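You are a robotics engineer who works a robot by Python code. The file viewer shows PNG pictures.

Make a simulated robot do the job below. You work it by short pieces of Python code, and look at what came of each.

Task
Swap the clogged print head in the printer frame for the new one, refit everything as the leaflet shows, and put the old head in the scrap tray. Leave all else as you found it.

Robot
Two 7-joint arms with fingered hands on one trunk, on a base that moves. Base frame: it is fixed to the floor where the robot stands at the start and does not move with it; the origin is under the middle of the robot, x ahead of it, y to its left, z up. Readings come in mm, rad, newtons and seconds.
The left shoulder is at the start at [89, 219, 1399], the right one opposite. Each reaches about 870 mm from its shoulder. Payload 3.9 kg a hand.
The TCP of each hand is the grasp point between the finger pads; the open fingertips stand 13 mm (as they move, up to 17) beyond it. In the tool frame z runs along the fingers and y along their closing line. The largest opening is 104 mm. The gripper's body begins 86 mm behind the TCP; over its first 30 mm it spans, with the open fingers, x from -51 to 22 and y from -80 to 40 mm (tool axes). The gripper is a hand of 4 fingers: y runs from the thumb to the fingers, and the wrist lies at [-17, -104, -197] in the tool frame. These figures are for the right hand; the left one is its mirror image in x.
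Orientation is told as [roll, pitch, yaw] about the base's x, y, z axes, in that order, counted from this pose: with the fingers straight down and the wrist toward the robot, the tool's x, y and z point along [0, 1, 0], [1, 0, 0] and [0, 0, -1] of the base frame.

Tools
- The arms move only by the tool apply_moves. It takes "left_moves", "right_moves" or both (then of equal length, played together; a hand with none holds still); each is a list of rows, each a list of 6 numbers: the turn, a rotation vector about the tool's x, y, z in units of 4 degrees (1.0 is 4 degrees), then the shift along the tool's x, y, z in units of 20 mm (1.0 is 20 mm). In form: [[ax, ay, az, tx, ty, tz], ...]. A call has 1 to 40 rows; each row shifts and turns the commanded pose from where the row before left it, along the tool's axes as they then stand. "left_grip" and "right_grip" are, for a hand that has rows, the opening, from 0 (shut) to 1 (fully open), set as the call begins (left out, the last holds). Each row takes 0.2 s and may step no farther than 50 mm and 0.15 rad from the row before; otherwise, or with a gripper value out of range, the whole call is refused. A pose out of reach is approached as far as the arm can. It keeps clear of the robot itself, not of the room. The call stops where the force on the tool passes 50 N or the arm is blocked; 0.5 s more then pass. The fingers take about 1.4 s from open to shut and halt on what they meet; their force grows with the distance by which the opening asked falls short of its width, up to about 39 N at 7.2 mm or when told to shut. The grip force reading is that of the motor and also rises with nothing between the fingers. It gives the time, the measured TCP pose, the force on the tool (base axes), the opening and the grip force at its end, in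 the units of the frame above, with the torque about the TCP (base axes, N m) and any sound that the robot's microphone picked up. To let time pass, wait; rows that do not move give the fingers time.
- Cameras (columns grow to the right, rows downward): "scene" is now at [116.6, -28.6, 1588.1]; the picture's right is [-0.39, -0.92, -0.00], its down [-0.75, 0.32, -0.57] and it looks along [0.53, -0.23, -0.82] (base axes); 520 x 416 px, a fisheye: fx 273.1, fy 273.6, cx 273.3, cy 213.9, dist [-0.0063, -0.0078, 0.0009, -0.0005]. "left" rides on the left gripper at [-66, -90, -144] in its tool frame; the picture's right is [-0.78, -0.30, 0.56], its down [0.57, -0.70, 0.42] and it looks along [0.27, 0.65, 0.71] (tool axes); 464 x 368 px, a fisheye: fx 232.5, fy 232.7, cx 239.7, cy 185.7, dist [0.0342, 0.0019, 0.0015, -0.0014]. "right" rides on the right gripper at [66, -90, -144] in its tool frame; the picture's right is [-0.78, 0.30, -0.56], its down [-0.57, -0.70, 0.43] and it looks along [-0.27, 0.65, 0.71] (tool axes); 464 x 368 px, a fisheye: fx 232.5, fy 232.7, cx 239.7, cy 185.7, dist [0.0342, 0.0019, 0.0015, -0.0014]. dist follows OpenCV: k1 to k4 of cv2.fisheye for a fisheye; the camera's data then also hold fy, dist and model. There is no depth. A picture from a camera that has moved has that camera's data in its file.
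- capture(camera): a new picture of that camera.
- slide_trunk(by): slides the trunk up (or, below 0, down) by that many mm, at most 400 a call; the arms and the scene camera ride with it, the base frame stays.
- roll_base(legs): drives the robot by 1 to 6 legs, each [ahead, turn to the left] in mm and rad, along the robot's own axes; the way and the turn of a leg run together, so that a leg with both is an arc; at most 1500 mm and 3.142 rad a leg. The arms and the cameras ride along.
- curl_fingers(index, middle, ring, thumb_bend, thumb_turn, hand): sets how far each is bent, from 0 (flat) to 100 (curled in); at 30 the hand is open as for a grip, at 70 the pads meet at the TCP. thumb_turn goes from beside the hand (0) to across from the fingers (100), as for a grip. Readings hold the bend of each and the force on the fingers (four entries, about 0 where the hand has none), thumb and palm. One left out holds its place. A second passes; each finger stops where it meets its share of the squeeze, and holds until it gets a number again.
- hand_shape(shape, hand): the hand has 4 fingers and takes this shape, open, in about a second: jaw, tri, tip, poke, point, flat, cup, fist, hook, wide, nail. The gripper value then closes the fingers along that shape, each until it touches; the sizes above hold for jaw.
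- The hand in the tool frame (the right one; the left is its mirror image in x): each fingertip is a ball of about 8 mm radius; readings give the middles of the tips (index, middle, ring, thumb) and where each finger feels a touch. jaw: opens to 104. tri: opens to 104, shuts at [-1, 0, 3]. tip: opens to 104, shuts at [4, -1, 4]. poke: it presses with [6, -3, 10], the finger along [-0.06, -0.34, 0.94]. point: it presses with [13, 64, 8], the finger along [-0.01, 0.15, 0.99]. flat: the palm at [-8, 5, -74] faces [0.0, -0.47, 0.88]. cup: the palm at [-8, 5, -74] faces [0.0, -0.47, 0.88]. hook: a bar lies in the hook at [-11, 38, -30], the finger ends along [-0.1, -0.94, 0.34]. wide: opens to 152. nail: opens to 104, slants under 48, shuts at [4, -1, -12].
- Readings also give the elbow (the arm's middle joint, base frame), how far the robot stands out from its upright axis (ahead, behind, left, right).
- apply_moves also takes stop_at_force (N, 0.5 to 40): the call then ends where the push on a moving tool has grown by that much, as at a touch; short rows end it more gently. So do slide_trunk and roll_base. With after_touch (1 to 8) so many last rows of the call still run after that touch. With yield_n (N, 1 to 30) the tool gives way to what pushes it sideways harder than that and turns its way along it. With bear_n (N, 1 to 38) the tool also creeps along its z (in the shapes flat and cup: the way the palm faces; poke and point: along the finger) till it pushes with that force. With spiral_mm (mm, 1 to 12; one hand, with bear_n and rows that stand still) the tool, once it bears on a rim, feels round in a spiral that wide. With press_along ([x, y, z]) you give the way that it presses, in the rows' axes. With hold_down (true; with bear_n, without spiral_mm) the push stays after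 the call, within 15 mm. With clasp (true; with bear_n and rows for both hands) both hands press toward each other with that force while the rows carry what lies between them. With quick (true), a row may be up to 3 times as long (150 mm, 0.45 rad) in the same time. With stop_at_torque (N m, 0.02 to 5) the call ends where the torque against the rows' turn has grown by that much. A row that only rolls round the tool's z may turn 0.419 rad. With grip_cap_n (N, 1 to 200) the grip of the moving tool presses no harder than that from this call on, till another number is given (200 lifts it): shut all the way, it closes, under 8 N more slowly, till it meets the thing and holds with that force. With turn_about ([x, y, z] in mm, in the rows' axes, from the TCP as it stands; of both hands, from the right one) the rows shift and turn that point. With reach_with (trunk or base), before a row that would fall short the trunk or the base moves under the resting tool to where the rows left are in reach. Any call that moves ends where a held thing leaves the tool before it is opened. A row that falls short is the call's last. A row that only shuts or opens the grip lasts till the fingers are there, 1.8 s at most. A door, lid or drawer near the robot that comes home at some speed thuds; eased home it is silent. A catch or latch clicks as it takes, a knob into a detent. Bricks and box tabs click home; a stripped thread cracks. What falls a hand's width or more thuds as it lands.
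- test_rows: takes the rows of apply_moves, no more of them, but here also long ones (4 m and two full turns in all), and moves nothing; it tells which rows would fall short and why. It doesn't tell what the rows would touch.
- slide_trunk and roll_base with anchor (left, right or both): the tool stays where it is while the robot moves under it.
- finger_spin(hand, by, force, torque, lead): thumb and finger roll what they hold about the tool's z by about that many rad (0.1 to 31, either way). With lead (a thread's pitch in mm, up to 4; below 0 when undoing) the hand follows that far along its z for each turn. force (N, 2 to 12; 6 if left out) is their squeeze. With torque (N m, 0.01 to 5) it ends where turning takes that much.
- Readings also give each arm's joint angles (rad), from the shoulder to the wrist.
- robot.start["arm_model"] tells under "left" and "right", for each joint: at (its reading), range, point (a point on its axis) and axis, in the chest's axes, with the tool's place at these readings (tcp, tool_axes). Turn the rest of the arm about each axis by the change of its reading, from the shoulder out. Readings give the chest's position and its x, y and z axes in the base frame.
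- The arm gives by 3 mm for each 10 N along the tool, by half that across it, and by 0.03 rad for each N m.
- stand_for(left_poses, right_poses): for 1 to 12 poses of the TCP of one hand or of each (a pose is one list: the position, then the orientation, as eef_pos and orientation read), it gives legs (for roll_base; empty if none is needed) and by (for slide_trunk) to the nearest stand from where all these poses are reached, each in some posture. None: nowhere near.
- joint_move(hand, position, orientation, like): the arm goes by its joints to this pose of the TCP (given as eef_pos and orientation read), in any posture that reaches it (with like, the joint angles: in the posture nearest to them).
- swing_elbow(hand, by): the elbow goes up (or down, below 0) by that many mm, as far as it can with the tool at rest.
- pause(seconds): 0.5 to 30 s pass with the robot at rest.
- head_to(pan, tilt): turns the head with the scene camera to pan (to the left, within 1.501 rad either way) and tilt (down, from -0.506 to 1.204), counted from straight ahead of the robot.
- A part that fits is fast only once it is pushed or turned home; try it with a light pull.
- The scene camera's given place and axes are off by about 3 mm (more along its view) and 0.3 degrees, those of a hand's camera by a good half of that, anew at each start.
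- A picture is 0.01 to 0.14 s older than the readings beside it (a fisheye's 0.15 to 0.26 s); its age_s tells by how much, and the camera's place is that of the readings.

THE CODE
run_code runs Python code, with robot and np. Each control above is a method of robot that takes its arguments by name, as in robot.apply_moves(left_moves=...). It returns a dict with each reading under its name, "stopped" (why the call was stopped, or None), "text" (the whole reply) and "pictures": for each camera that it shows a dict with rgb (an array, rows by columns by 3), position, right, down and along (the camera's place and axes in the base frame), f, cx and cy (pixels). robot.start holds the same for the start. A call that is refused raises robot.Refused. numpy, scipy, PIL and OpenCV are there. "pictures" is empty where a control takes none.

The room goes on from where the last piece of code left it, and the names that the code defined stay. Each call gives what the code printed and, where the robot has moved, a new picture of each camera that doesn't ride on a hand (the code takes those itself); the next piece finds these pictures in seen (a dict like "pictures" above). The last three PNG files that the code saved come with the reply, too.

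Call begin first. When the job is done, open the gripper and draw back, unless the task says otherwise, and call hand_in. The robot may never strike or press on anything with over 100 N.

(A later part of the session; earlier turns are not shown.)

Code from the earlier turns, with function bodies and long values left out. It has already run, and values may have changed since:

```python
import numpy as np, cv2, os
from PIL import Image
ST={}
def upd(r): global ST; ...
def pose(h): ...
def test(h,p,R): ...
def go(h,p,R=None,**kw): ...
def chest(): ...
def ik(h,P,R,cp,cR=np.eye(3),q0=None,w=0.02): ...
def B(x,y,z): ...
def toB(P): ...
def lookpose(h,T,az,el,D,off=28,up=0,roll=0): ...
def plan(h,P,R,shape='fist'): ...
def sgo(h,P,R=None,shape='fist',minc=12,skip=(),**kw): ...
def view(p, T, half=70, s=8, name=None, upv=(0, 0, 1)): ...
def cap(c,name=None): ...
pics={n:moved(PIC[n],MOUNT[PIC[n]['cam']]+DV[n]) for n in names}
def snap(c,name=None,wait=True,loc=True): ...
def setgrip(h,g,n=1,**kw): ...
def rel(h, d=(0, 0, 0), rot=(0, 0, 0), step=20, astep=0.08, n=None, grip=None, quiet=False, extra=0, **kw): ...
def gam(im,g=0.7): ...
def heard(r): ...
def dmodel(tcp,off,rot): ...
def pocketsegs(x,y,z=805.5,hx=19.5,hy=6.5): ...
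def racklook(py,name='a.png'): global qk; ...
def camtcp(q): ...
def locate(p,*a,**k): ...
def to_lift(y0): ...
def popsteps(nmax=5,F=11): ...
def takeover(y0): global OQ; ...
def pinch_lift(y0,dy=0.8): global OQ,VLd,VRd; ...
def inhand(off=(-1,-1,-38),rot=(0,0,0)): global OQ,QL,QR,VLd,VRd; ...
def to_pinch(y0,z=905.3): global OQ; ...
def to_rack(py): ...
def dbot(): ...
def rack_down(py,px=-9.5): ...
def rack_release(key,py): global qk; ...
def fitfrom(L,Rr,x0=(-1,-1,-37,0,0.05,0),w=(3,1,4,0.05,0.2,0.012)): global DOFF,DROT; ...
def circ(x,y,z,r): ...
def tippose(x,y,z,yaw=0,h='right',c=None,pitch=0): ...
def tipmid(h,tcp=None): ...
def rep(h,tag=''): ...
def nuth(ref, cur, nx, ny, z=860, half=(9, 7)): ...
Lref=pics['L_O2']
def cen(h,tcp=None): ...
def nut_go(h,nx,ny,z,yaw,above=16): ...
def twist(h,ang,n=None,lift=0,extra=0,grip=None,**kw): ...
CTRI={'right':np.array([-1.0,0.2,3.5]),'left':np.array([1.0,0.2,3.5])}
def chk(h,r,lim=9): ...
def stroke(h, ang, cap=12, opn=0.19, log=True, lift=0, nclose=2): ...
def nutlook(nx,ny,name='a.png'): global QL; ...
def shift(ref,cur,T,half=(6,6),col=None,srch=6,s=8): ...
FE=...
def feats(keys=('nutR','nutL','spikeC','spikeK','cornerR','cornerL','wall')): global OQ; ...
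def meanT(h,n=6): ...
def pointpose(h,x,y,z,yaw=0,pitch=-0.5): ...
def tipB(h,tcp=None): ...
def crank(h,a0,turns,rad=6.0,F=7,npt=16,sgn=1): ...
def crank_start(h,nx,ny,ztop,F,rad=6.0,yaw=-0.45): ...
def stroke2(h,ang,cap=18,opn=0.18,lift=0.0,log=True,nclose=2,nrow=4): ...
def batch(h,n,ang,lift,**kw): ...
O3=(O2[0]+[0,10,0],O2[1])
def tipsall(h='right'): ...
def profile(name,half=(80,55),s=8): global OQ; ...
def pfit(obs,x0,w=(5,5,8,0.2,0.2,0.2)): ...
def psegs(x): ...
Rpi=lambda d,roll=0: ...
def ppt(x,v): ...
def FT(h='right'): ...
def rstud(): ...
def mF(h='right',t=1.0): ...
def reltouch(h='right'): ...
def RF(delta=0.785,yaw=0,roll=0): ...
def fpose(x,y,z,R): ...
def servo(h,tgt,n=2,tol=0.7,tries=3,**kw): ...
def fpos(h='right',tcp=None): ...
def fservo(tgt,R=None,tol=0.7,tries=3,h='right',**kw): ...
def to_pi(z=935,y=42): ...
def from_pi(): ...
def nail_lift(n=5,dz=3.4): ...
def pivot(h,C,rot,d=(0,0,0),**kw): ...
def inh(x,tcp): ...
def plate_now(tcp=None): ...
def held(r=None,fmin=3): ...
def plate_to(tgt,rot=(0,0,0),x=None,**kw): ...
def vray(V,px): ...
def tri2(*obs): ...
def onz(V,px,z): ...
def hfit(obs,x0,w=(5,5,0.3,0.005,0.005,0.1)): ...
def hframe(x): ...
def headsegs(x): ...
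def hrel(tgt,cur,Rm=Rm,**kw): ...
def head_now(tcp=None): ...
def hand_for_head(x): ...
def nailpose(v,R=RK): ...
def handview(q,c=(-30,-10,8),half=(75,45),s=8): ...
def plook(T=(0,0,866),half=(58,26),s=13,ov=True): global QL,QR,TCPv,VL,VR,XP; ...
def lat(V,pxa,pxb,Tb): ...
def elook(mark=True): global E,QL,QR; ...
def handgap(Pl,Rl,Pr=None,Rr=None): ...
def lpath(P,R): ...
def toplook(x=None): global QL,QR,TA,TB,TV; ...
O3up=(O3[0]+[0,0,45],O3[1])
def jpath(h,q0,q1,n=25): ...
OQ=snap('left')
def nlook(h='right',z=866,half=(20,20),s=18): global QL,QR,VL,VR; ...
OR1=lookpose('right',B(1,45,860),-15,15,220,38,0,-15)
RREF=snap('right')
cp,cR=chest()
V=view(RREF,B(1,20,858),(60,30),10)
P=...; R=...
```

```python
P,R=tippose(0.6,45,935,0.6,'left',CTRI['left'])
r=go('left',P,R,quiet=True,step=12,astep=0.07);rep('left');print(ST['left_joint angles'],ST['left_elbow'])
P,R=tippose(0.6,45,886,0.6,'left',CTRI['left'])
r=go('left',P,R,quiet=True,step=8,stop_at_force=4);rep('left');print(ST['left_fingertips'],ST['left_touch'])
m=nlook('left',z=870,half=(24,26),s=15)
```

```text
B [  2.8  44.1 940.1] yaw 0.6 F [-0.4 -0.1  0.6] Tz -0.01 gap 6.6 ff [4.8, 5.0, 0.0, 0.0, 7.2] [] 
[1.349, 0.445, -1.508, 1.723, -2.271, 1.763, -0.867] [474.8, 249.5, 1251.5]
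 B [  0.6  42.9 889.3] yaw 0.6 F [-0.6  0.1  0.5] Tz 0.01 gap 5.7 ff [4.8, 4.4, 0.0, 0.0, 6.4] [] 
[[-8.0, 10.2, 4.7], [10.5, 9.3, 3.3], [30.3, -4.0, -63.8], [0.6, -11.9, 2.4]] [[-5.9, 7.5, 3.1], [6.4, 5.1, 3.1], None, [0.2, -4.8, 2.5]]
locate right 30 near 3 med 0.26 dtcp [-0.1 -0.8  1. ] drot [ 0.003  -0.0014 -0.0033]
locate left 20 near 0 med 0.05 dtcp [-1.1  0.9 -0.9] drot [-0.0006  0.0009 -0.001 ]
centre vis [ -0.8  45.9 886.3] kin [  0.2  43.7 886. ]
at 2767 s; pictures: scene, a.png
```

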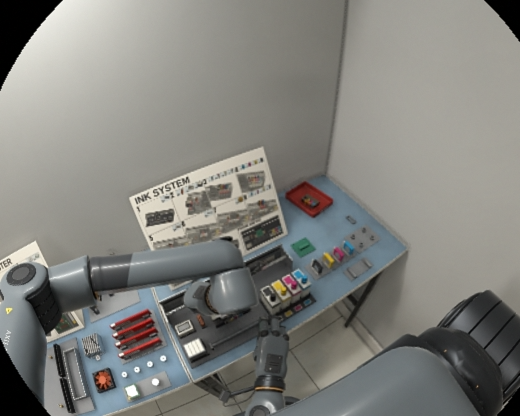

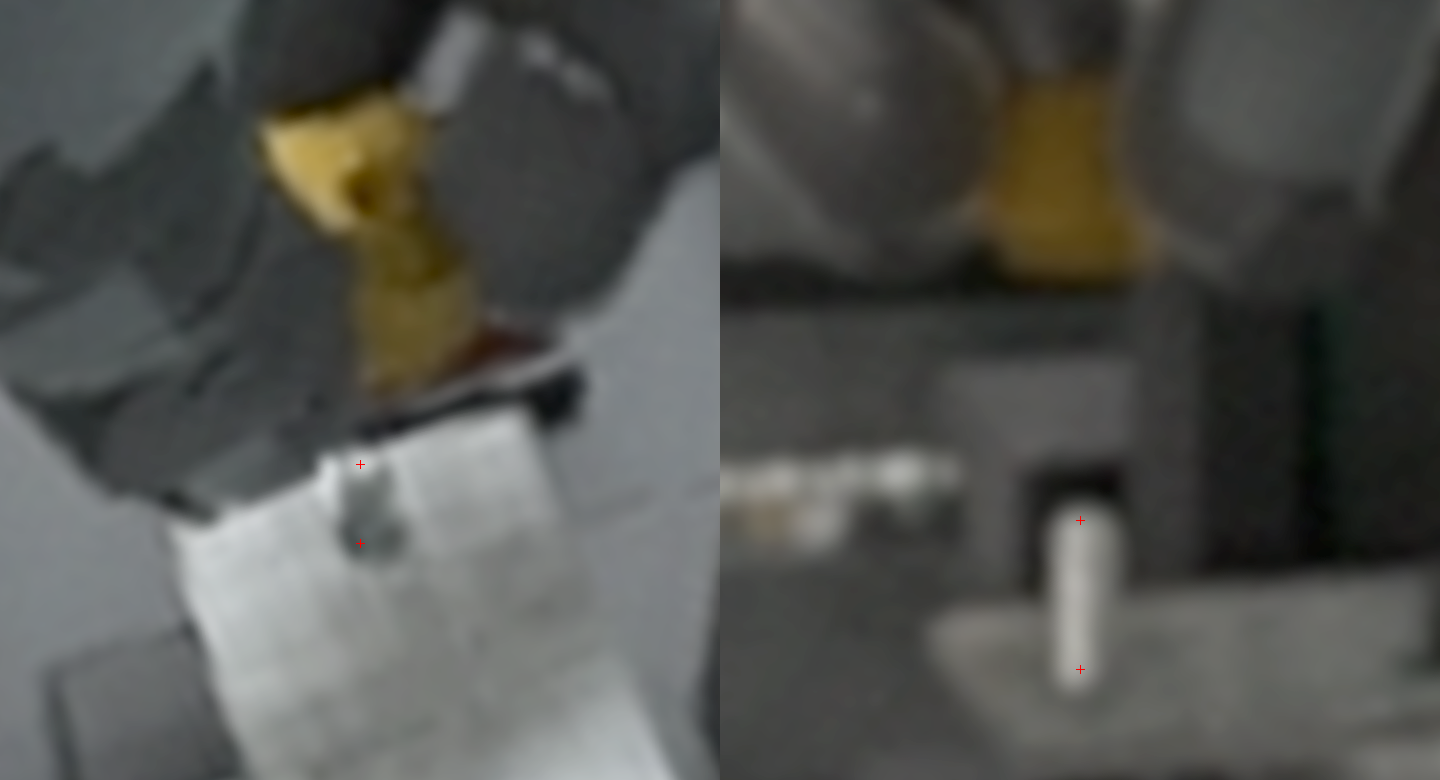

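```python
r=rel('left',(-0.6,-0.7,-12),n=6,stop_at_force=3,quiet=True,extra=1);rep('left')
m=nlook('left',z=866)
```

```text
B [ -1.6  43.9 877.3] yaw 0.6 F [ 0.2 -0.  -0.9] Tz 0.02 gap 5.9 ff [4.7, 4.7, 0.1, 0.0, 6.7] [] 
locate right 30 near 2 med 0.27 dtcp [-0.3 -0.5  1.2] drot [ 0.0019 -0.0003 -0.0037]
locate left 18 near 0 med 0.07 dtcp [-0.2  0.2  0.2] drot [0.0005 0.0003 0.0002]
centre vis [ -1.8  46.5 874.5] kin [ -2.   45.  873.7]
at 2769 s; pictures: scene, a.png
```

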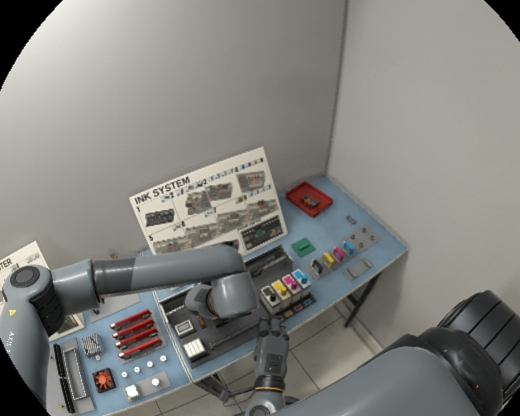

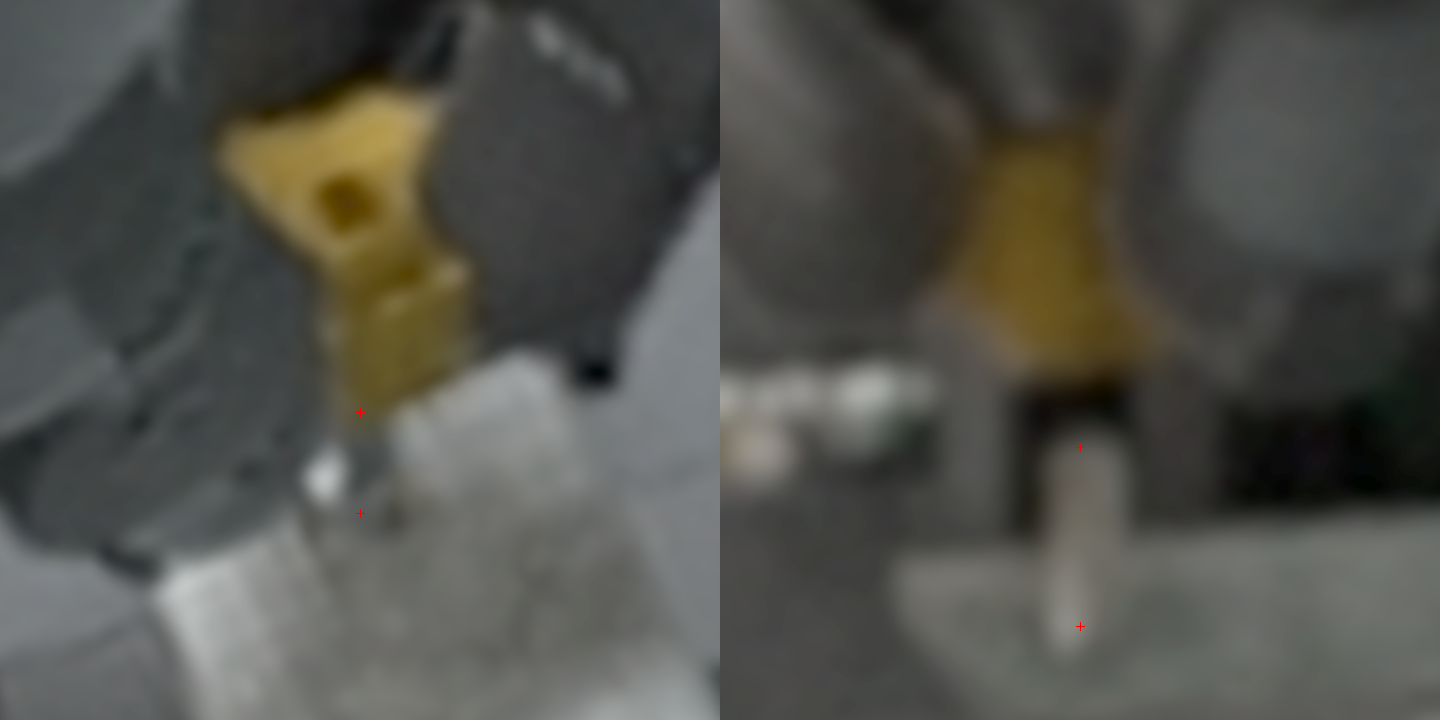

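```python
r=rel('left',(0.1,-0.7,-1),n=2,quiet=True)
r=rel('left',(0,0,-7),n=8,stop_at_force=2.5,quiet=True,extra=1);rep('left')
m=nlook('left',z=864)
```

```text
B [ -0.9  43.5 871.3] yaw 0.6 F [0.  0.  1.3] Tz 0.01 gap 6.1 ff [4.9, 4.7, 0.1, 0.1, 6.6] [] stopped in row 9 (left hand): the force on the tool changed by as much as was asked; the commanded pose now lies on the row's line, as far along as the tool got
locate right 30 near 2 med 0.32 dtcp [ 0.  -0.7  0.9] drot [ 0.003  -0.0013 -0.0034]
locate left 17 near 0 med 0.06 dtcp [-0.9  0.5  0.2] drot [ 0.0008  0.0002 -0.0002]
centre vis [ -1.3  44.8 867.9] kin [ -1.2  44.5 867.9]
at 2773 s; pictures: scene, a.png
```

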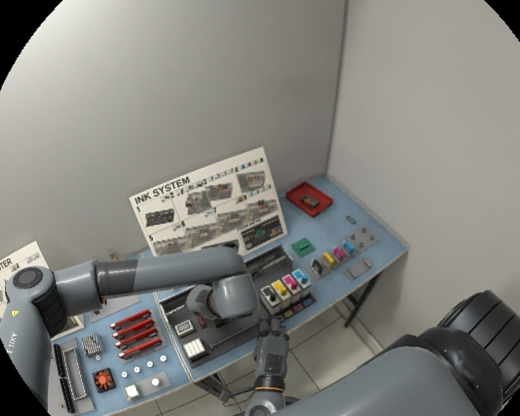

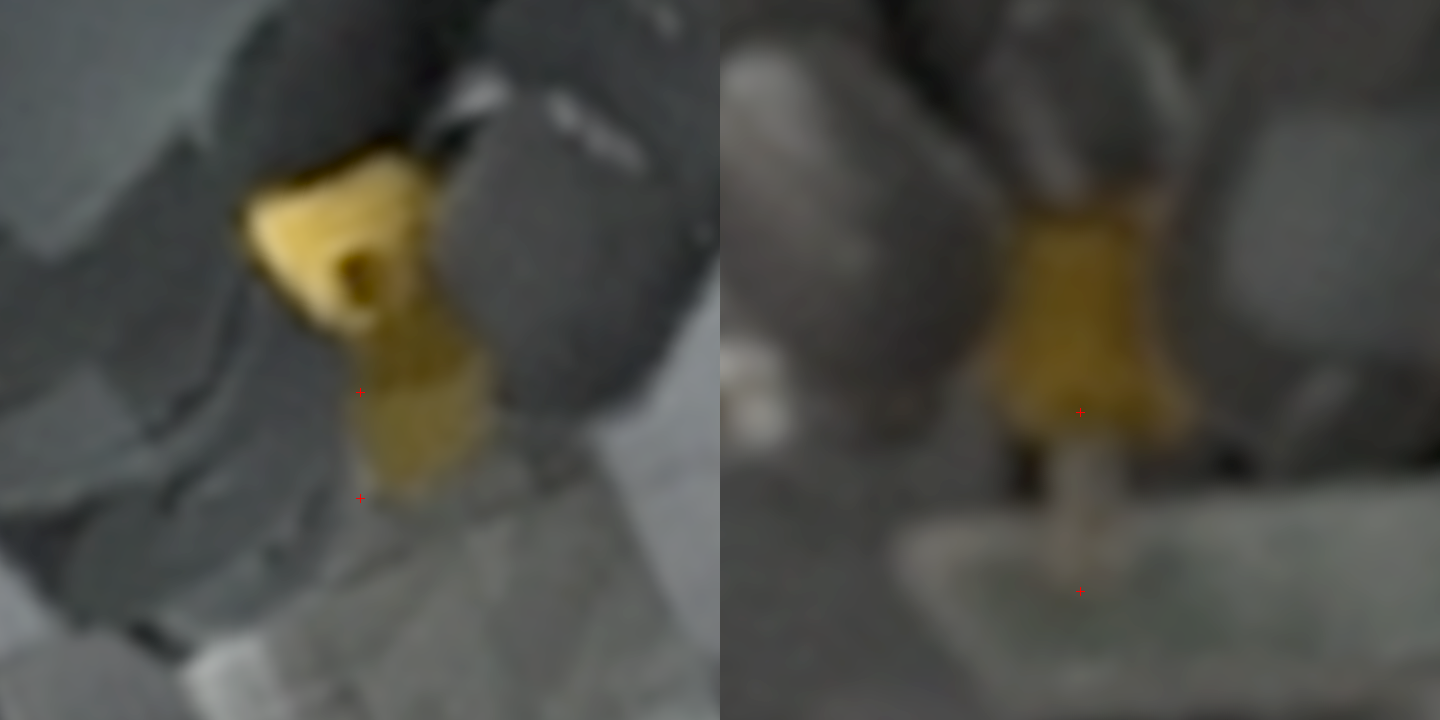

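```python
r=rel('left',(0,0.3,2.5),n=3,quiet=True)
r=rel('left',(0,0.7,0),n=2,quiet=True,extra=1);rep('left');print(ST['left_fingertips'],ST['left_touch'])
m=nlook('left',z=864)
```

```text
B [  0.8  43.8 873.9] yaw 0.6 F [ 0.7 -0.4 -1.2] Tz 0.03 gap 6.2 ff [4.8, 4.6, 0.0, 0.0, 6.7] [] 
[[-7.9, 8.2, 2.4], [11.7, 9.0, 4.0], [30.3, -4.0, -63.8], [0.6, -11.9, 2.4]] [[-6.0, 7.3, 2.6], [6.5, 4.9, 3.5], None, [1.2, -5.5, 3.3]]
locate right 31 near 3 med 0.29 dtcp [ 0.7 -0.9  0.4] drot [ 0.0026 -0.0028 -0.0038]
locate left 17 near 0 med 0.05 dtcp [-2.   1.  -0.4] drot [0.0007 0.0015 0.0001]
centre vis [ -1.3  46.  869.7] kin [  0.3  44.9 870.3]
at 2775 s; pictures: scene, a.png
```

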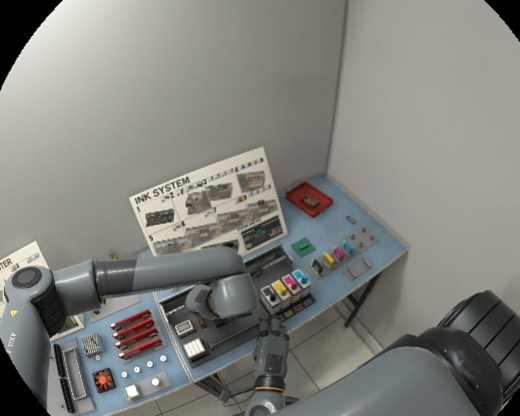

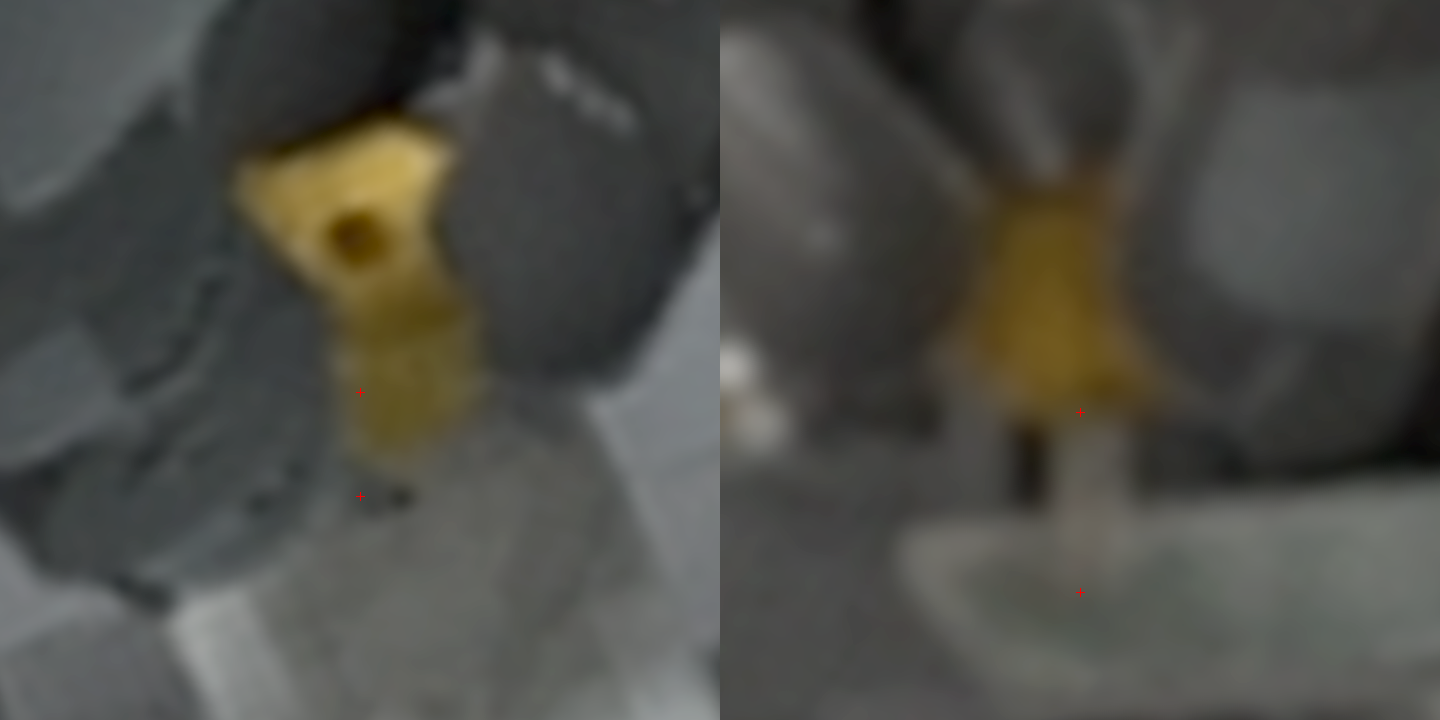

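```python
r=rel('left',(0,-0.15,-6),n=8,stop_at_force=2.5,quiet=True,extra=1);rep('left')
m=nlook('left',z=864)
```

```text
B [  0.1  44.9 867.4] yaw 0.6 F [ 1.  -0.6  0.4] Tz -0.04 gap 6.2 ff [4.6, 4.3, 0.0, 0.0, 6.6] [] 
locate right 28 near 2 med 0.25 dtcp [ 0.3 -0.8  0.7] drot [ 0.002  -0.0017 -0.0039]
locate left 17 near 0 med 0.06 dtcp [-1.3  1.3 -0.1] drot [ 0.0008  0.0008 -0.0007]
centre vis [ -1.1  46.2 863.6] kin [ -0.3  45.9 864. ]
at 2777 s; pictures: scene, a.png
```

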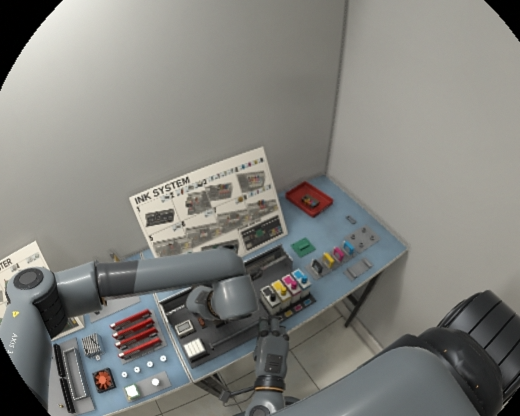

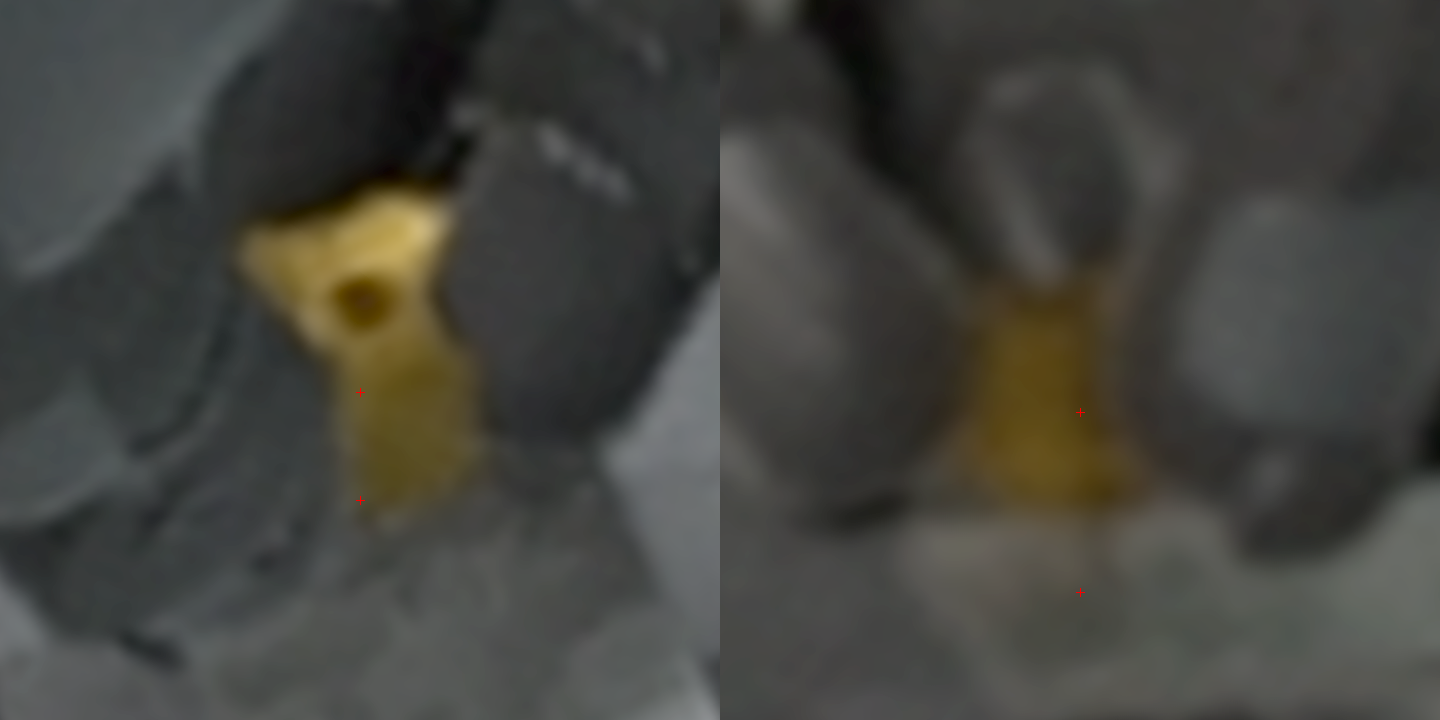

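```python
r=twist('left',0.4,n=4,extra=1);rep('left')
r=rel('left',(0,0,-5),n=8,stop_at_force=2.5,quiet=True,extra=1);rep('left');print(cen('left').round(1))
r=twist('left',-0.7,n=6,lift=-0.4,extra=1);rep('left')
r=setgrip('left',0.2,n=2);rep('left')
r=twist('left',0.72,n=6,extra=1);rep('left');print(cen('left').round(1))
r=rel('left',(0,0,22),n=5,quiet=True,extra=1,stop_at_force=4);rep('left')
RL0=snap('right')
V=view(RL0,B(1,0,856),(62,20),11); Image.fromarray(gam(V['im'],0.7)).save('a.png')
```

```text
B [ -0.2  43.3 868.5] yaw 0.99 F [-0.2 -2.5 -0.7] Tz -0.02 gap 4.5 ff [4.0, 3.7, 0.0, 0.0, 7.0] [] 
 B [ -0.   42.6 863.5] yaw 0.99 F [-0.5 -0.4  0.7] Tz 0.01 gap 6.0 ff [6.4, 5.7, 0.1, 0.0, 9.8] [] stopped in row 9 (left hand): the force on the tool changed by as much as was asked; the commanded pose now lies on the row's line, as far along as the tool got
[ -1.5  45.1 860.5]
 B [ -0.9  43.7 863.1] yaw 0.29 F [-1.9  1.2  2.9] Tz 0.05 gap 5.7 ff [5.4, 7.2, 0.0, 0.1, 9.5] [] 
 B [  0.8  45.  861.5] yaw 0.3 F [ 0.5 -0.9  1.1] Tz 0.0 gap 22.4 ff [0.0, 0.1, 0.1, 0.1, 0.0] [] 
 B [  1.6  45.2 865. ] yaw 1.01 F [-0.5 -0.   1. ] Tz -0.03 gap 22.4 ff [0.1, 0.0, 0.0, 0.0, 0.1] [] 
[ -1.1  46.3 860.2]
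 B [ -0.1  43.5 884.5] yaw 1.01 F [-0.5 -0.2 -0.3] Tz 0.0 gap 22.4 ff [0.1, 0.0, 0.0, 0.0, 0.0] [] 
locate right 30 near 3 med 0.25 dtcp [-0.3 -0.5  1. ] drot [ 0.0032 -0.0011 -0.0034]
at 2790 s; pictures: scene, a.png
```

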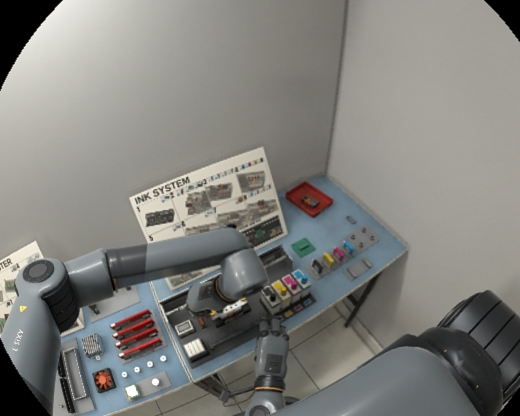

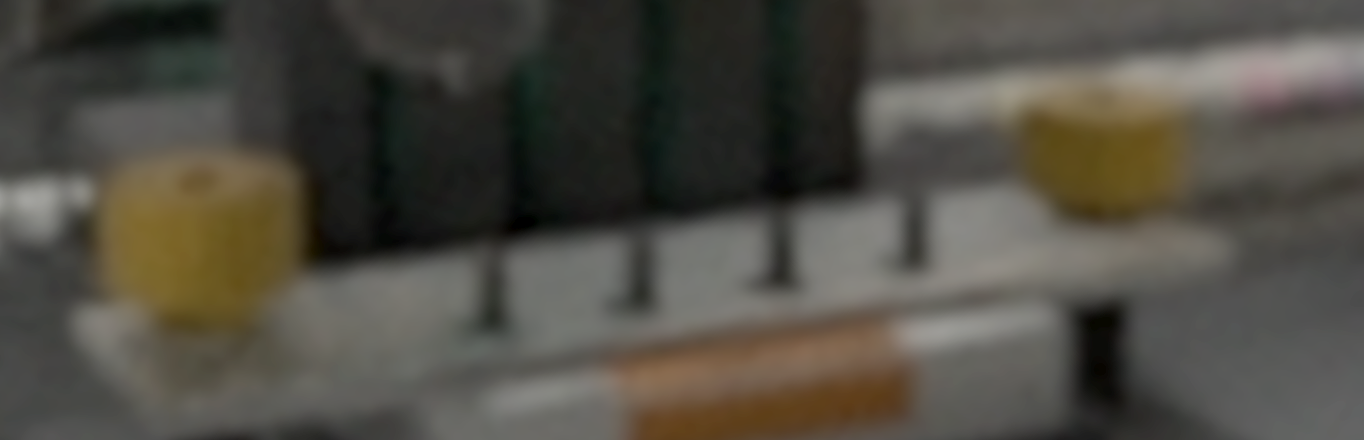

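```python
def rfeats(ref=None):
    ref=ref or RL0
    upd(robot.pause(seconds=0.5));p=cap('right');q=dict(ref);q['rgb']=p['rgb']
    print({k:shift(ref,q,*FE[k]).tolist() for k in('nutL','nutR','spikeK','cornerL','cornerR','label')});return q
m=nut_go('left',0.6,45.2,861,1.03)
batch('left',12,-0.75,-0.06,cap=16)
print(cen('left').round(1));rep('left')
r=rel('left',(0,0,22),n=5,quiet=True,extra=1,stop_at_force=4)
q=rfeats()
```

```text
centre [  0.8  45.7 861.2] None
Tz [-0.02, -0.03, 0.04, 0.03, 0.04, 0.01, 0.03, 0.0, -0.03, 0.06, 0.01, -0.01] 
minf [3.0, 6.0, 3.0, 5.0, 7.0, 4.0, 4.0, 4.0, 7.0, 6.0, 6.0, 4.0] 
Flat [3.0, 4.0, 1.0, 2.0, 3.0, 0.0, 3.0, 1.0, 1.0, 3.0, 2.0, 4.0] 
Fz [-0.0, 1.0, 1.0, 0.0, -0.0, 0.0, 0.0, 1.0, 0.0, -1.0, -0.0, 0.0] t 70
[ -0.   46.1 861.2]
 B [  1.9  44.  863.2] yaw 1.03 F [ 0.2 -0.5 -0.1] Tz 0.0 gap 18.7 ff [0.0, 0.1, 0.0, 0.1, 0.1] [] 
{'nutL': [0.0, -0.91, 0.99], 'nutR': [-0.38, 0.13, 1.0], 'spikeK': [0.0, 0.13, 1.0], 'cornerL': [-0.12, 0.0, 0.98], 'cornerR': [-0.25, 0.13, 0.99], 'label': [-0.12, 0.14, 0.98]}
at 2861 s; pictures: scene
```

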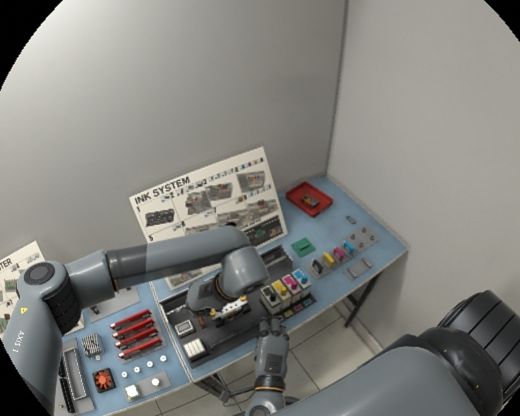

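```python
m=nut_go('left',0.2,45.4,860.8,1.03)
batch('left',12,-0.75,-0.05,cap=16)
print(cen('left').round(1));rep('left')
r=rel('left',(0,0,22),n=5,quiet=True,extra=1,stop_at_force=4)
q=rfeats()
V=view(q,B(1,0,856),(62,20),11);Image.fromarray(gam(V['im'],0.7)).save('a.png')
```

```text
centre [  0.3  45.3 860.9] None
Tz [0.03, -0.02, 0.05, 0.04, 0.01, 0.01, 0.01, -0.02, 0.02, 0.02, 0.03, 0.04] 
minf [4.0, 6.0, 4.0, 4.0, 2.0, 6.0, 4.0, 6.0, 4.0, 4.0, 4.0, 4.0] 
Flat [1.0, 1.0, 2.0, 4.0, 1.0, 3.0, 3.0, 1.0, 3.0, 2.0, 0.0, 2.0] 
Fz [1.0, -0.0, 0.0, -0.0, -0.0, 0.0, -0.0, 1.0, -0.0, -0.0, -1.0, 0.0] t 69
[ -0.1  45.2 859.9]
 B [  0.2  43.2 863.3] yaw 1.03 F [-0.4 -0.3  0.4] Tz 0.01 gap 19.3 ff [0.1, 0.1, 0.0, 0.0, 0.0] [] 
{'nutL': [0.12, -1.95, 0.99], 'nutR': [-0.38, 0.13, 0.99], 'spikeK': [0.12, 0.13, 1.0], 'cornerL': [-0.12, 0.0, 0.95], 'cornerR': [-0.38, 0.26, 0.99], 'label': [-0.12, 0.0, 0.98]}
at 2931 s; pictures: scene, a.png
```

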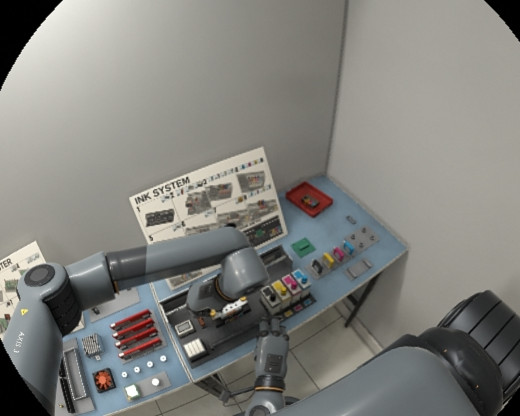

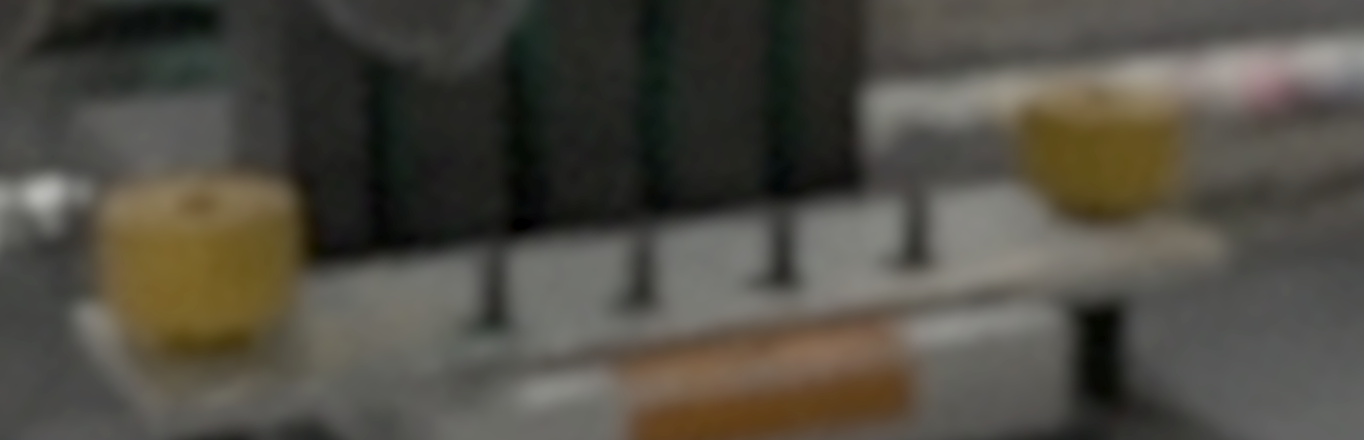

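```python
def stroke3(h,ang,cap=22,opn=0.18,nT=3,nrow=6,nclose=3):
    r=setgrip(h,0.0,n=nclose,grip_cap_n=cap);chk(h,r,12)
    f0=ST[h+'_finger forces'][:5];t0=np.array(ST[h+'_fingertips']);T0=meanT(h,2)
    r=twist(h,ang,n=nrow);chk(h,r,14)
    T=[ST[h+'_wrist_torque'][2]]
    for i in range(nT): upd(robot.pause(seconds=0.5));T.append(ST[h+'_wrist_torque'][2])
    t1=np.array(ST[h+'_fingertips'])
    print('T0',T0,'T',round(float(np.mean(T)),3),T,'f',f0,'->',ST[h+'_finger forces'][:5],'F',np.round(ST[h+'_force']).tolist(),'dtip',(t1-t0)[[0,1,3],:2].round(1).tolist())
    r=setgrip(h,opn,n=2);chk(h,r)
    r=twist(h,-ang,n=4);chk(h,r)
    return float(np.mean(T))
m=nut_go('left',0.2,45.3,860.3,1.03)
for i in range(8):
    T=stroke3('left',-0.75)
    if T>0.09: break
r=rel('left',(0,0,22),n=5,quiet=True,extra=1,stop_at_force=4)
q=rfeats()
```

```text
centre [ -0.4  45.7 860.6] None
T0 0.035 T 0.01 [0.04, 0.02, -0.01, -0.01] f [8.9, 6.5, 0.0, 0.0, 14.2] -> [13.7, 12.3, 0.1, 0.0, 19.3] F [1.0, 2.0, 0.0] dtip [[0.0, 0.0], [0.4, 0.8], [0.3, 0.9]]
T0 -0.015 T 0.028 [0.02, 0.01, 0.02, 0.06] f [8.9, 7.0, 0.0, 0.0, 15.5] -> [12.0, 12.2, 0.0, 0.0, 20.6] F [-2.0, 1.0, 0.0] dtip [[0.9, -1.1], [0.0, 0.0], [1.4, 0.3]]
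T0 0.015 T 0.005 [0.0, 0.02, 0.02, -0.02] f [8.7, 6.3, 0.0, 0.1, 13.5] -> [8.9, 7.8, 0.0, 0.1, 12.8] F [-0.0, 1.0, 0.0] dtip [[0.0, 0.0], [-0.8, -0.5], [0.6, 0.3]]
T0 -0.005 T 0.048 [0.05, 0.04, 0.05, 0.05] f [11.6, 10.3, 0.1, 0.0, 21.3] -> [12.2, 14.5, 0.1, 0.0, 21.1] F [-2.0, 3.0, -1.0] dtip [[0.0, 0.0], [0.0, 0.0], [0.0, 0.0]]
T0 0.025 T 0.02 [-0.01, 0.05, 0.02, 0.02] f [9.0, 7.8, 0.0, 0.0, 15.3] -> [13.3, 14.5, 0.1, 0.0, 21.1] F [-0.0, 2.0, 1.0] dtip [[-0.3, -0.5], [-0.1, -1.0], [0.0, 0.0]]
T0 0.05 T 0.035 [0.05, 0.04, 0.05, 0.0] f [7.9, 6.4, 0.1, 0.1, 13.7] -> [11.9, 13.1, 0.0, 0.0, 20.4] F [-2.0, 3.0, 1.0] dtip [[0.0, 0.0], [0.0, -0.3], [0.0, 0.0]]
T0 0.025 T 0.068 [0.06, 0.07, 0.07, 0.07] f [8.5, 8.7, 0.1, 0.1, 13.7] -> [10.2, 13.4, 0.0, 0.1, 17.4] F [-1.0, 4.0, 1.0] dtip [[0.3, -1.7], [0.6, 0.4], [0.7, -1.0]]
T0 0.045 T 0.07 [0.06, 0.05, 0.08, 0.09] f [10.6, 7.6, 0.1, 0.1, 15.8] -> [14.5, 14.1, 0.1, 0.1, 21.1] F [0.0, 2.0, 1.0] dtip [[0.0, 0.0], [-0.1, 0.4], [0.0, 0.2]]
{'nutL': [0.0, -2.6, 0.98], 'nutR': [-0.38, 0.26, 1.0], 'spikeK': [0.38, -0.26, 0.99], 'cornerL': [0.12, -0.93, 0.94], 'cornerR': [0.25, 0.52, 0.99], 'label': [-0.12, 0.0, 0.98]}
at 3005 s; pictures: scene
```

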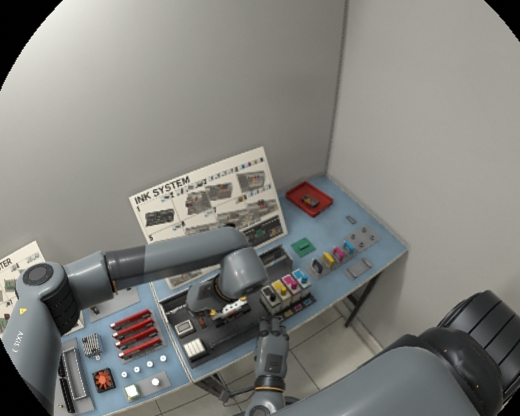

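```python
def left_to_O3():
    r=rel('left',(0,10,945-toB(pose('left')[0])[2]),step=15,quiet=True)
    for P,R in [tippose(25,100,955,-0.5,'left',CTRI['left']),O3up,O3]:
        c=lpath(P,R)
        if c[0][1]<15 or c[1]<20: raise RuntimeError(str(c))
        go('left',P,R,quiet=True,step=15,astep=0.09)
    rep('left');print(ST['left_joint angles'],ST['left_elbow'])
left_to_O3()
feats()
a=view(Lref,B(0,0,850),(62,28),11);b=view(OQ,B(0,0,850),(62,28),11)
Image.fromarray(np.vstack([gam(a['im'],0.7),gam(b['im'],0.7)])).save('a.png')
```

```text
B [ 35.8 140.8 917.9] yaw -0.51 F [0.6 0.4 0.4] Tz -0.03 gap 19.9 ff [0.0, 0.1, 0.0, 0.0, 0.0] [] 
[-0.244, 0.745, -0.428, 2.002, -2.88, -0.009, -2.756] [126.0, 411.2, 1070.8]
locate left 59 near 1 med 0.09 dtcp [-0.3 -1.6 -0. ] drot [0.0005 0.0024 0.    ]
{'nutR': [0.81, 1.0], 'nutL': [0.0, 1.0], 'spikeC': [0.41, 0.97], 'spikeK': [0.14, 0.99], 'cornerR': [0.68, 0.97], 'cornerL': [-0.3, 0.99], 'wall': [0.26, 0.99]}
at 3014 s; pictures: scene, a.png
```

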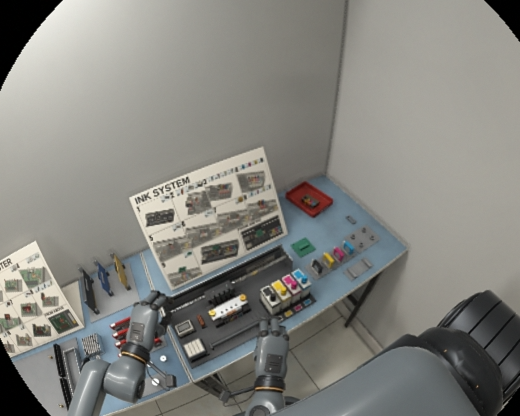

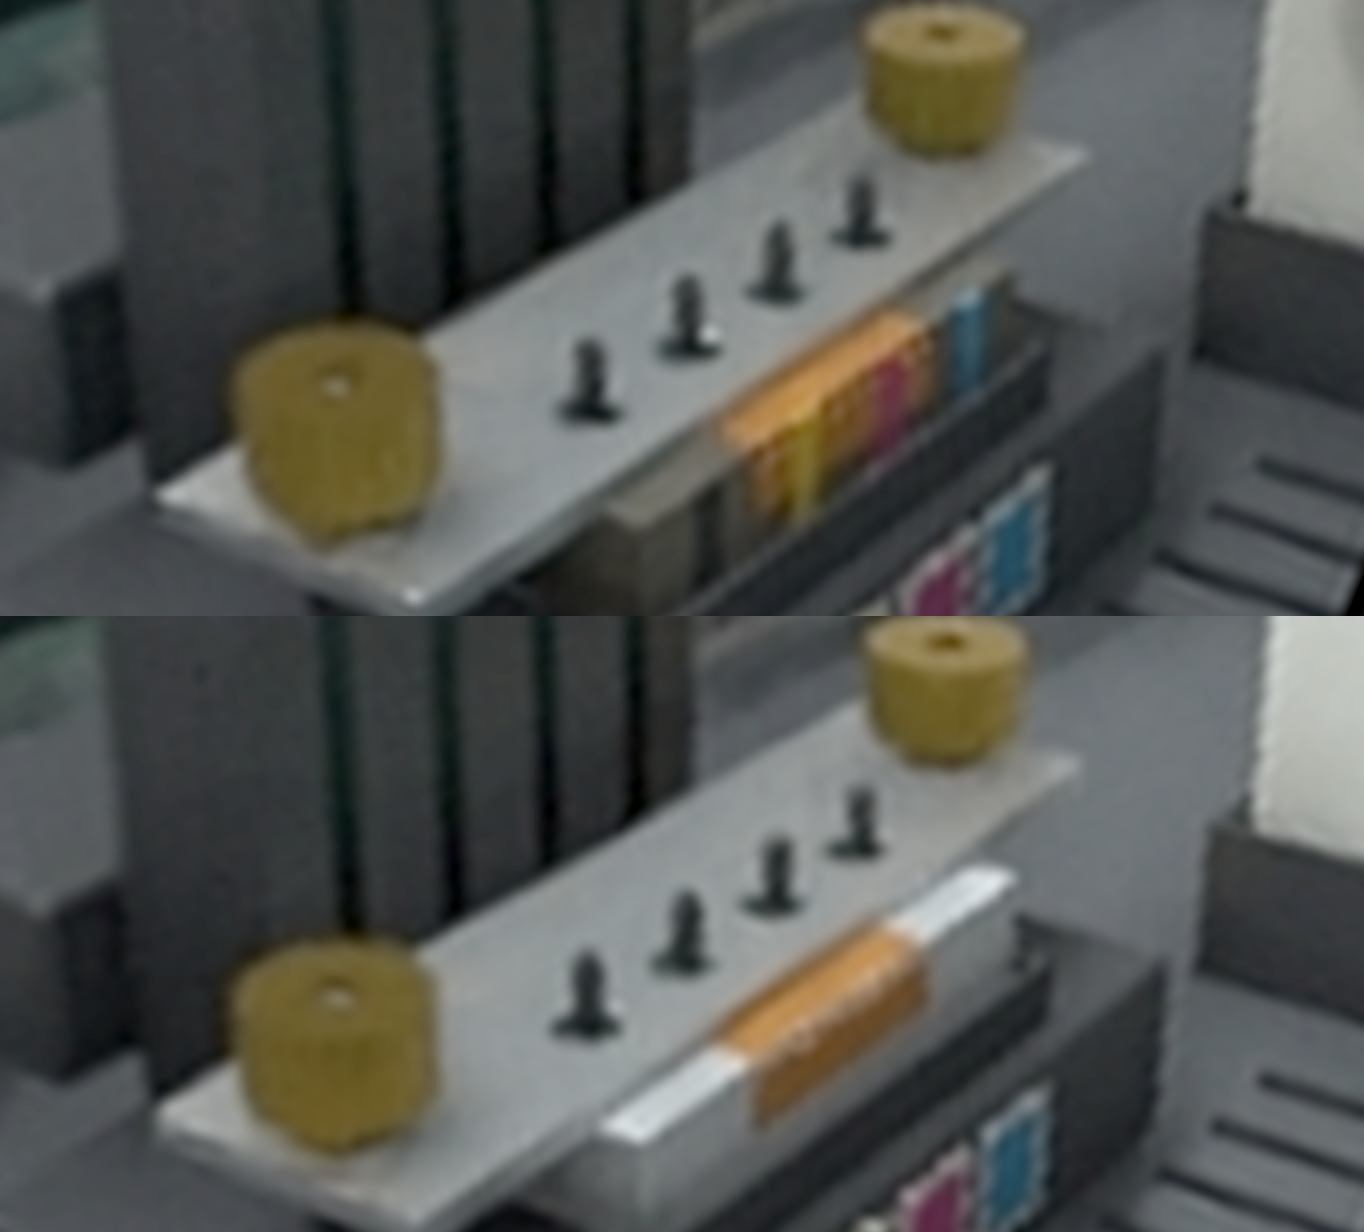

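```python
r=rel('right',(0,0,70),step=15,quiet=True)
P,R=tippose(-5,-42,935,-0.2,'right',CTRI['right']);sgo('right',P,R,quiet=True,step=15);rep('right');print(ST['right_joint angles'])
m=nut_go('right',1.2,-44.8,860.3,-0.2,above=20)
for i in range(7):
    T=stroke3('right',-0.8)
    if T>0.11: break
r=rel('right',(0,0,22),n=5,quiet=True,extra=1,stop_at_force=4)
feats()
```

```text
B [ -3.5 -40.3 938.6] yaw -0.2 F [ 0.1 -0.2  0.5] Tz -0.01 gap 18.9 ff [0.1, 0.1, 0.1, 0.0, 0.0] [] 
[0.023, 0.459, -0.763, 2.229, -0.18, -1.539, 0.951]
centre [  1.3 -44.7 859.6] None
T0 -0.015 T 0.018 [0.03, 0.0, 0.02, 0.02] f [11.1, 10.1, 0.0, 0.0, 19.5] -> [12.2, 11.8, 0.0, 0.0, 20.2] F [-0.0, 0.0, 0.0] dtip [[0.0, 0.0], [0.0, 0.0], [1.0, -0.3]]
T0 -0.015 T 0.007 [0.04, 0.04, -0.02, -0.03] f [8.2, 7.0, 0.1, 0.0, 14.2] -> [9.2, 7.2, 0.1, 0.0, 13.6] F [1.0, 1.0, 0.0] dtip [[0.0, 0.0], [0.0, 0.0], [0.6, 0.0]]
T0 0.005 T 0.017 [0.04, 0.0, 0.02, 0.01] f [10.3, 8.5, 0.0, 0.0, 18.1] -> [12.7, 11.8, 0.0, 0.0, 22.3] F [-1.0, 4.0, 0.0] dtip [[0.0, 0.0], [0.2, -0.8], [1.6, 1.0]]
T0 -0.01 T 0.045 [0.05, 0.03, 0.03, 0.07] f [13.0, 10.1, 0.0, 0.0, 20.1] -> [15.8, 12.6, 0.0, 0.0, 20.3] F [2.0, -1.0, -0.0] dtip [[0.5, -0.4], [0.0, 0.0], [0.0, 0.0]]
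T0 0.015 T 0.03 [0.03, 0.07, 0.01, 0.01] f [6.4, 8.0, 0.0, 0.1, 12.6] -> [6.6, 8.9, 0.1, 0.0, 12.8] F [0.0, 0.0, 1.0] dtip [[0.0, -1.8], [0.6, 0.0], [0.0, 0.0]]
T0 0.015 T 0.035 [0.07, 0.05, 0.0, 0.02] f [8.6, 8.0, 0.0, 0.1, 14.4] -> [12.7, 12.1, 0.0, 0.1, 20.4] F [-0.0, 0.0, 0.0] dtip [[-1.2, -0.2], [-0.2, 0.9], [-0.1, 1.5]]
T0 -0.005 T 0.087 [0.11, 0.06, 0.09, 0.09] f [12.5, 10.9, 0.0, 0.1, 20.4] -> [15.6, 12.8, 0.0, 0.1, 20.1] F [3.0, -1.0, 1.0] dtip [[0.0, 0.0], [0.0, 0.0], [1.2, 0.1]]
locate left 52 near 1 med 0.09 dtcp [-0.2 -1.7 -0. ] drot [0.0011 0.0022 0.0004]
{'nutR': [0.0, 0.99], 'nutL': [0.0, 0.99], 'spikeC': [-0.28, 0.98], 'spikeK': [-0.14, 0.98], 'cornerR': [-0.14, 0.97], 'cornerL': [-0.15, 0.99], 'wall': [0.0, 0.99]}
at 3086 s; pictures: scene
```

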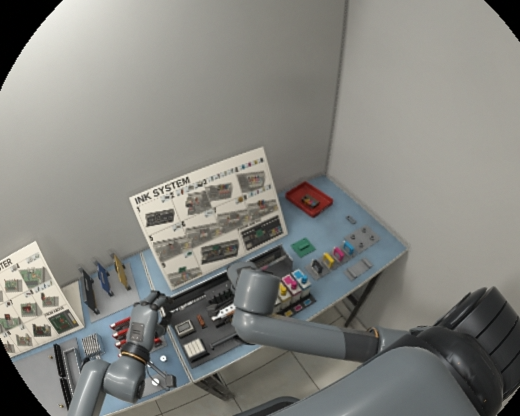

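```python
def snug(h,Tmax=0.125,step=-0.2,nmax=4,cap=24):
    r=setgrip(h,0.0,n=5,grip_cap_n=cap);chk(h,r,12)
    print('T0',meanT(h,4),ST[h+'_finger forces'][:5],np.round(ST[h+'_force'],1));tot=0
    for i in range(nmax):
        r=twist(h,step,n=3);chk(h,r,14);tot+=step
        T=meanT(h,6);print(round(tot,2),'T',T,ST[h+'_finger forces'][:5],np.round(ST[h+'_force'],1),np.array(ST[h+'_fingertips'])[[0,1,3],:2].tolist(),heard(r))
        if T>Tmax: break
    r=setgrip(h,0.18,n=2);chk(h,r)
    r=twist(h,-tot,n=4);chk(h,r)
    return T
m=nut_go('right',1.2,-44.8,860.0,-0.2,above=20)
T=snug('right')
r=rel('right',(0,0,22),n=5,quiet=True,extra=1,stop_at_force=4)
feats()
```

```text
centre [  1.3 -45.  860.1] None
T0 0.007 [13.4, 10.7, 0.1, 0.0, 22.8] [-2.3  0.9 -0.5]
-0.2 T 0.097 [14.6, 10.5, 0.0, 0.0, 23.3] [-2.8  1.6 -0.5] [[7.7, 8.9], [-11.1, 9.5], [-0.6, -11.8]] []
-0.4 T 0.075 [16.1, 11.7, 0.1, 0.0, 22.8] [0.8 0.9 0.2] [[7.7, 8.9], [-11.1, 9.5], [-0.6, -11.8]] []
-0.6 T 0.108 [17.2, 11.5, 0.0, 0.0, 23.0] [1.5 2.5 0.8] [[7.6, 9.9], [-11.1, 9.5], [-0.6, -11.8]] []
-0.8 T 0.123 [17.7, 10.8, 0.0, 0.0, 23.0] [2.2 1.6 0.3] [[8.1, 10.9], [-11.1, 9.5], [0.6, -12.6]] []
locate left 51 near 1 med 0.09 dtcp [-0.2 -1.7 -0.1] drot [0.0011 0.0023 0.0005]
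{'nutR': [0.0, 0.99], 'nutL': [0.0, 0.99], 'spikeC': [-0.28, 0.99], 'spikeK': [-0.14, 0.99], 'cornerR': [-0.14, 0.97], 'cornerL': [-0.15, 0.99], 'wall': [0.0, 0.99]}
at 3114 s; pictures: scene
```

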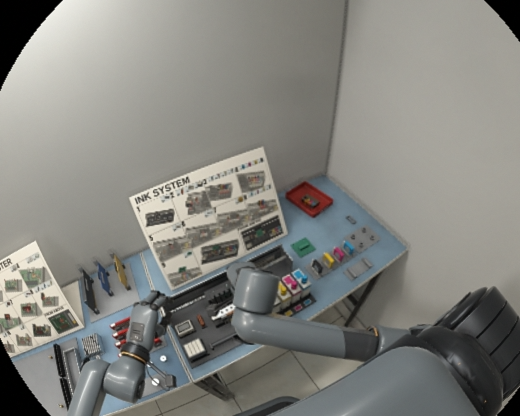

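```python
for k,n in(('l1','a.png'),('l2','b.png'),('l3','c.png')):
    Image.fromarray(pics[k]['rgb']).resize((1392,1104),Image.LANCZOS).save(n)
```

```text
at 3114 s; pictures: a.png, b.png, c.png
```

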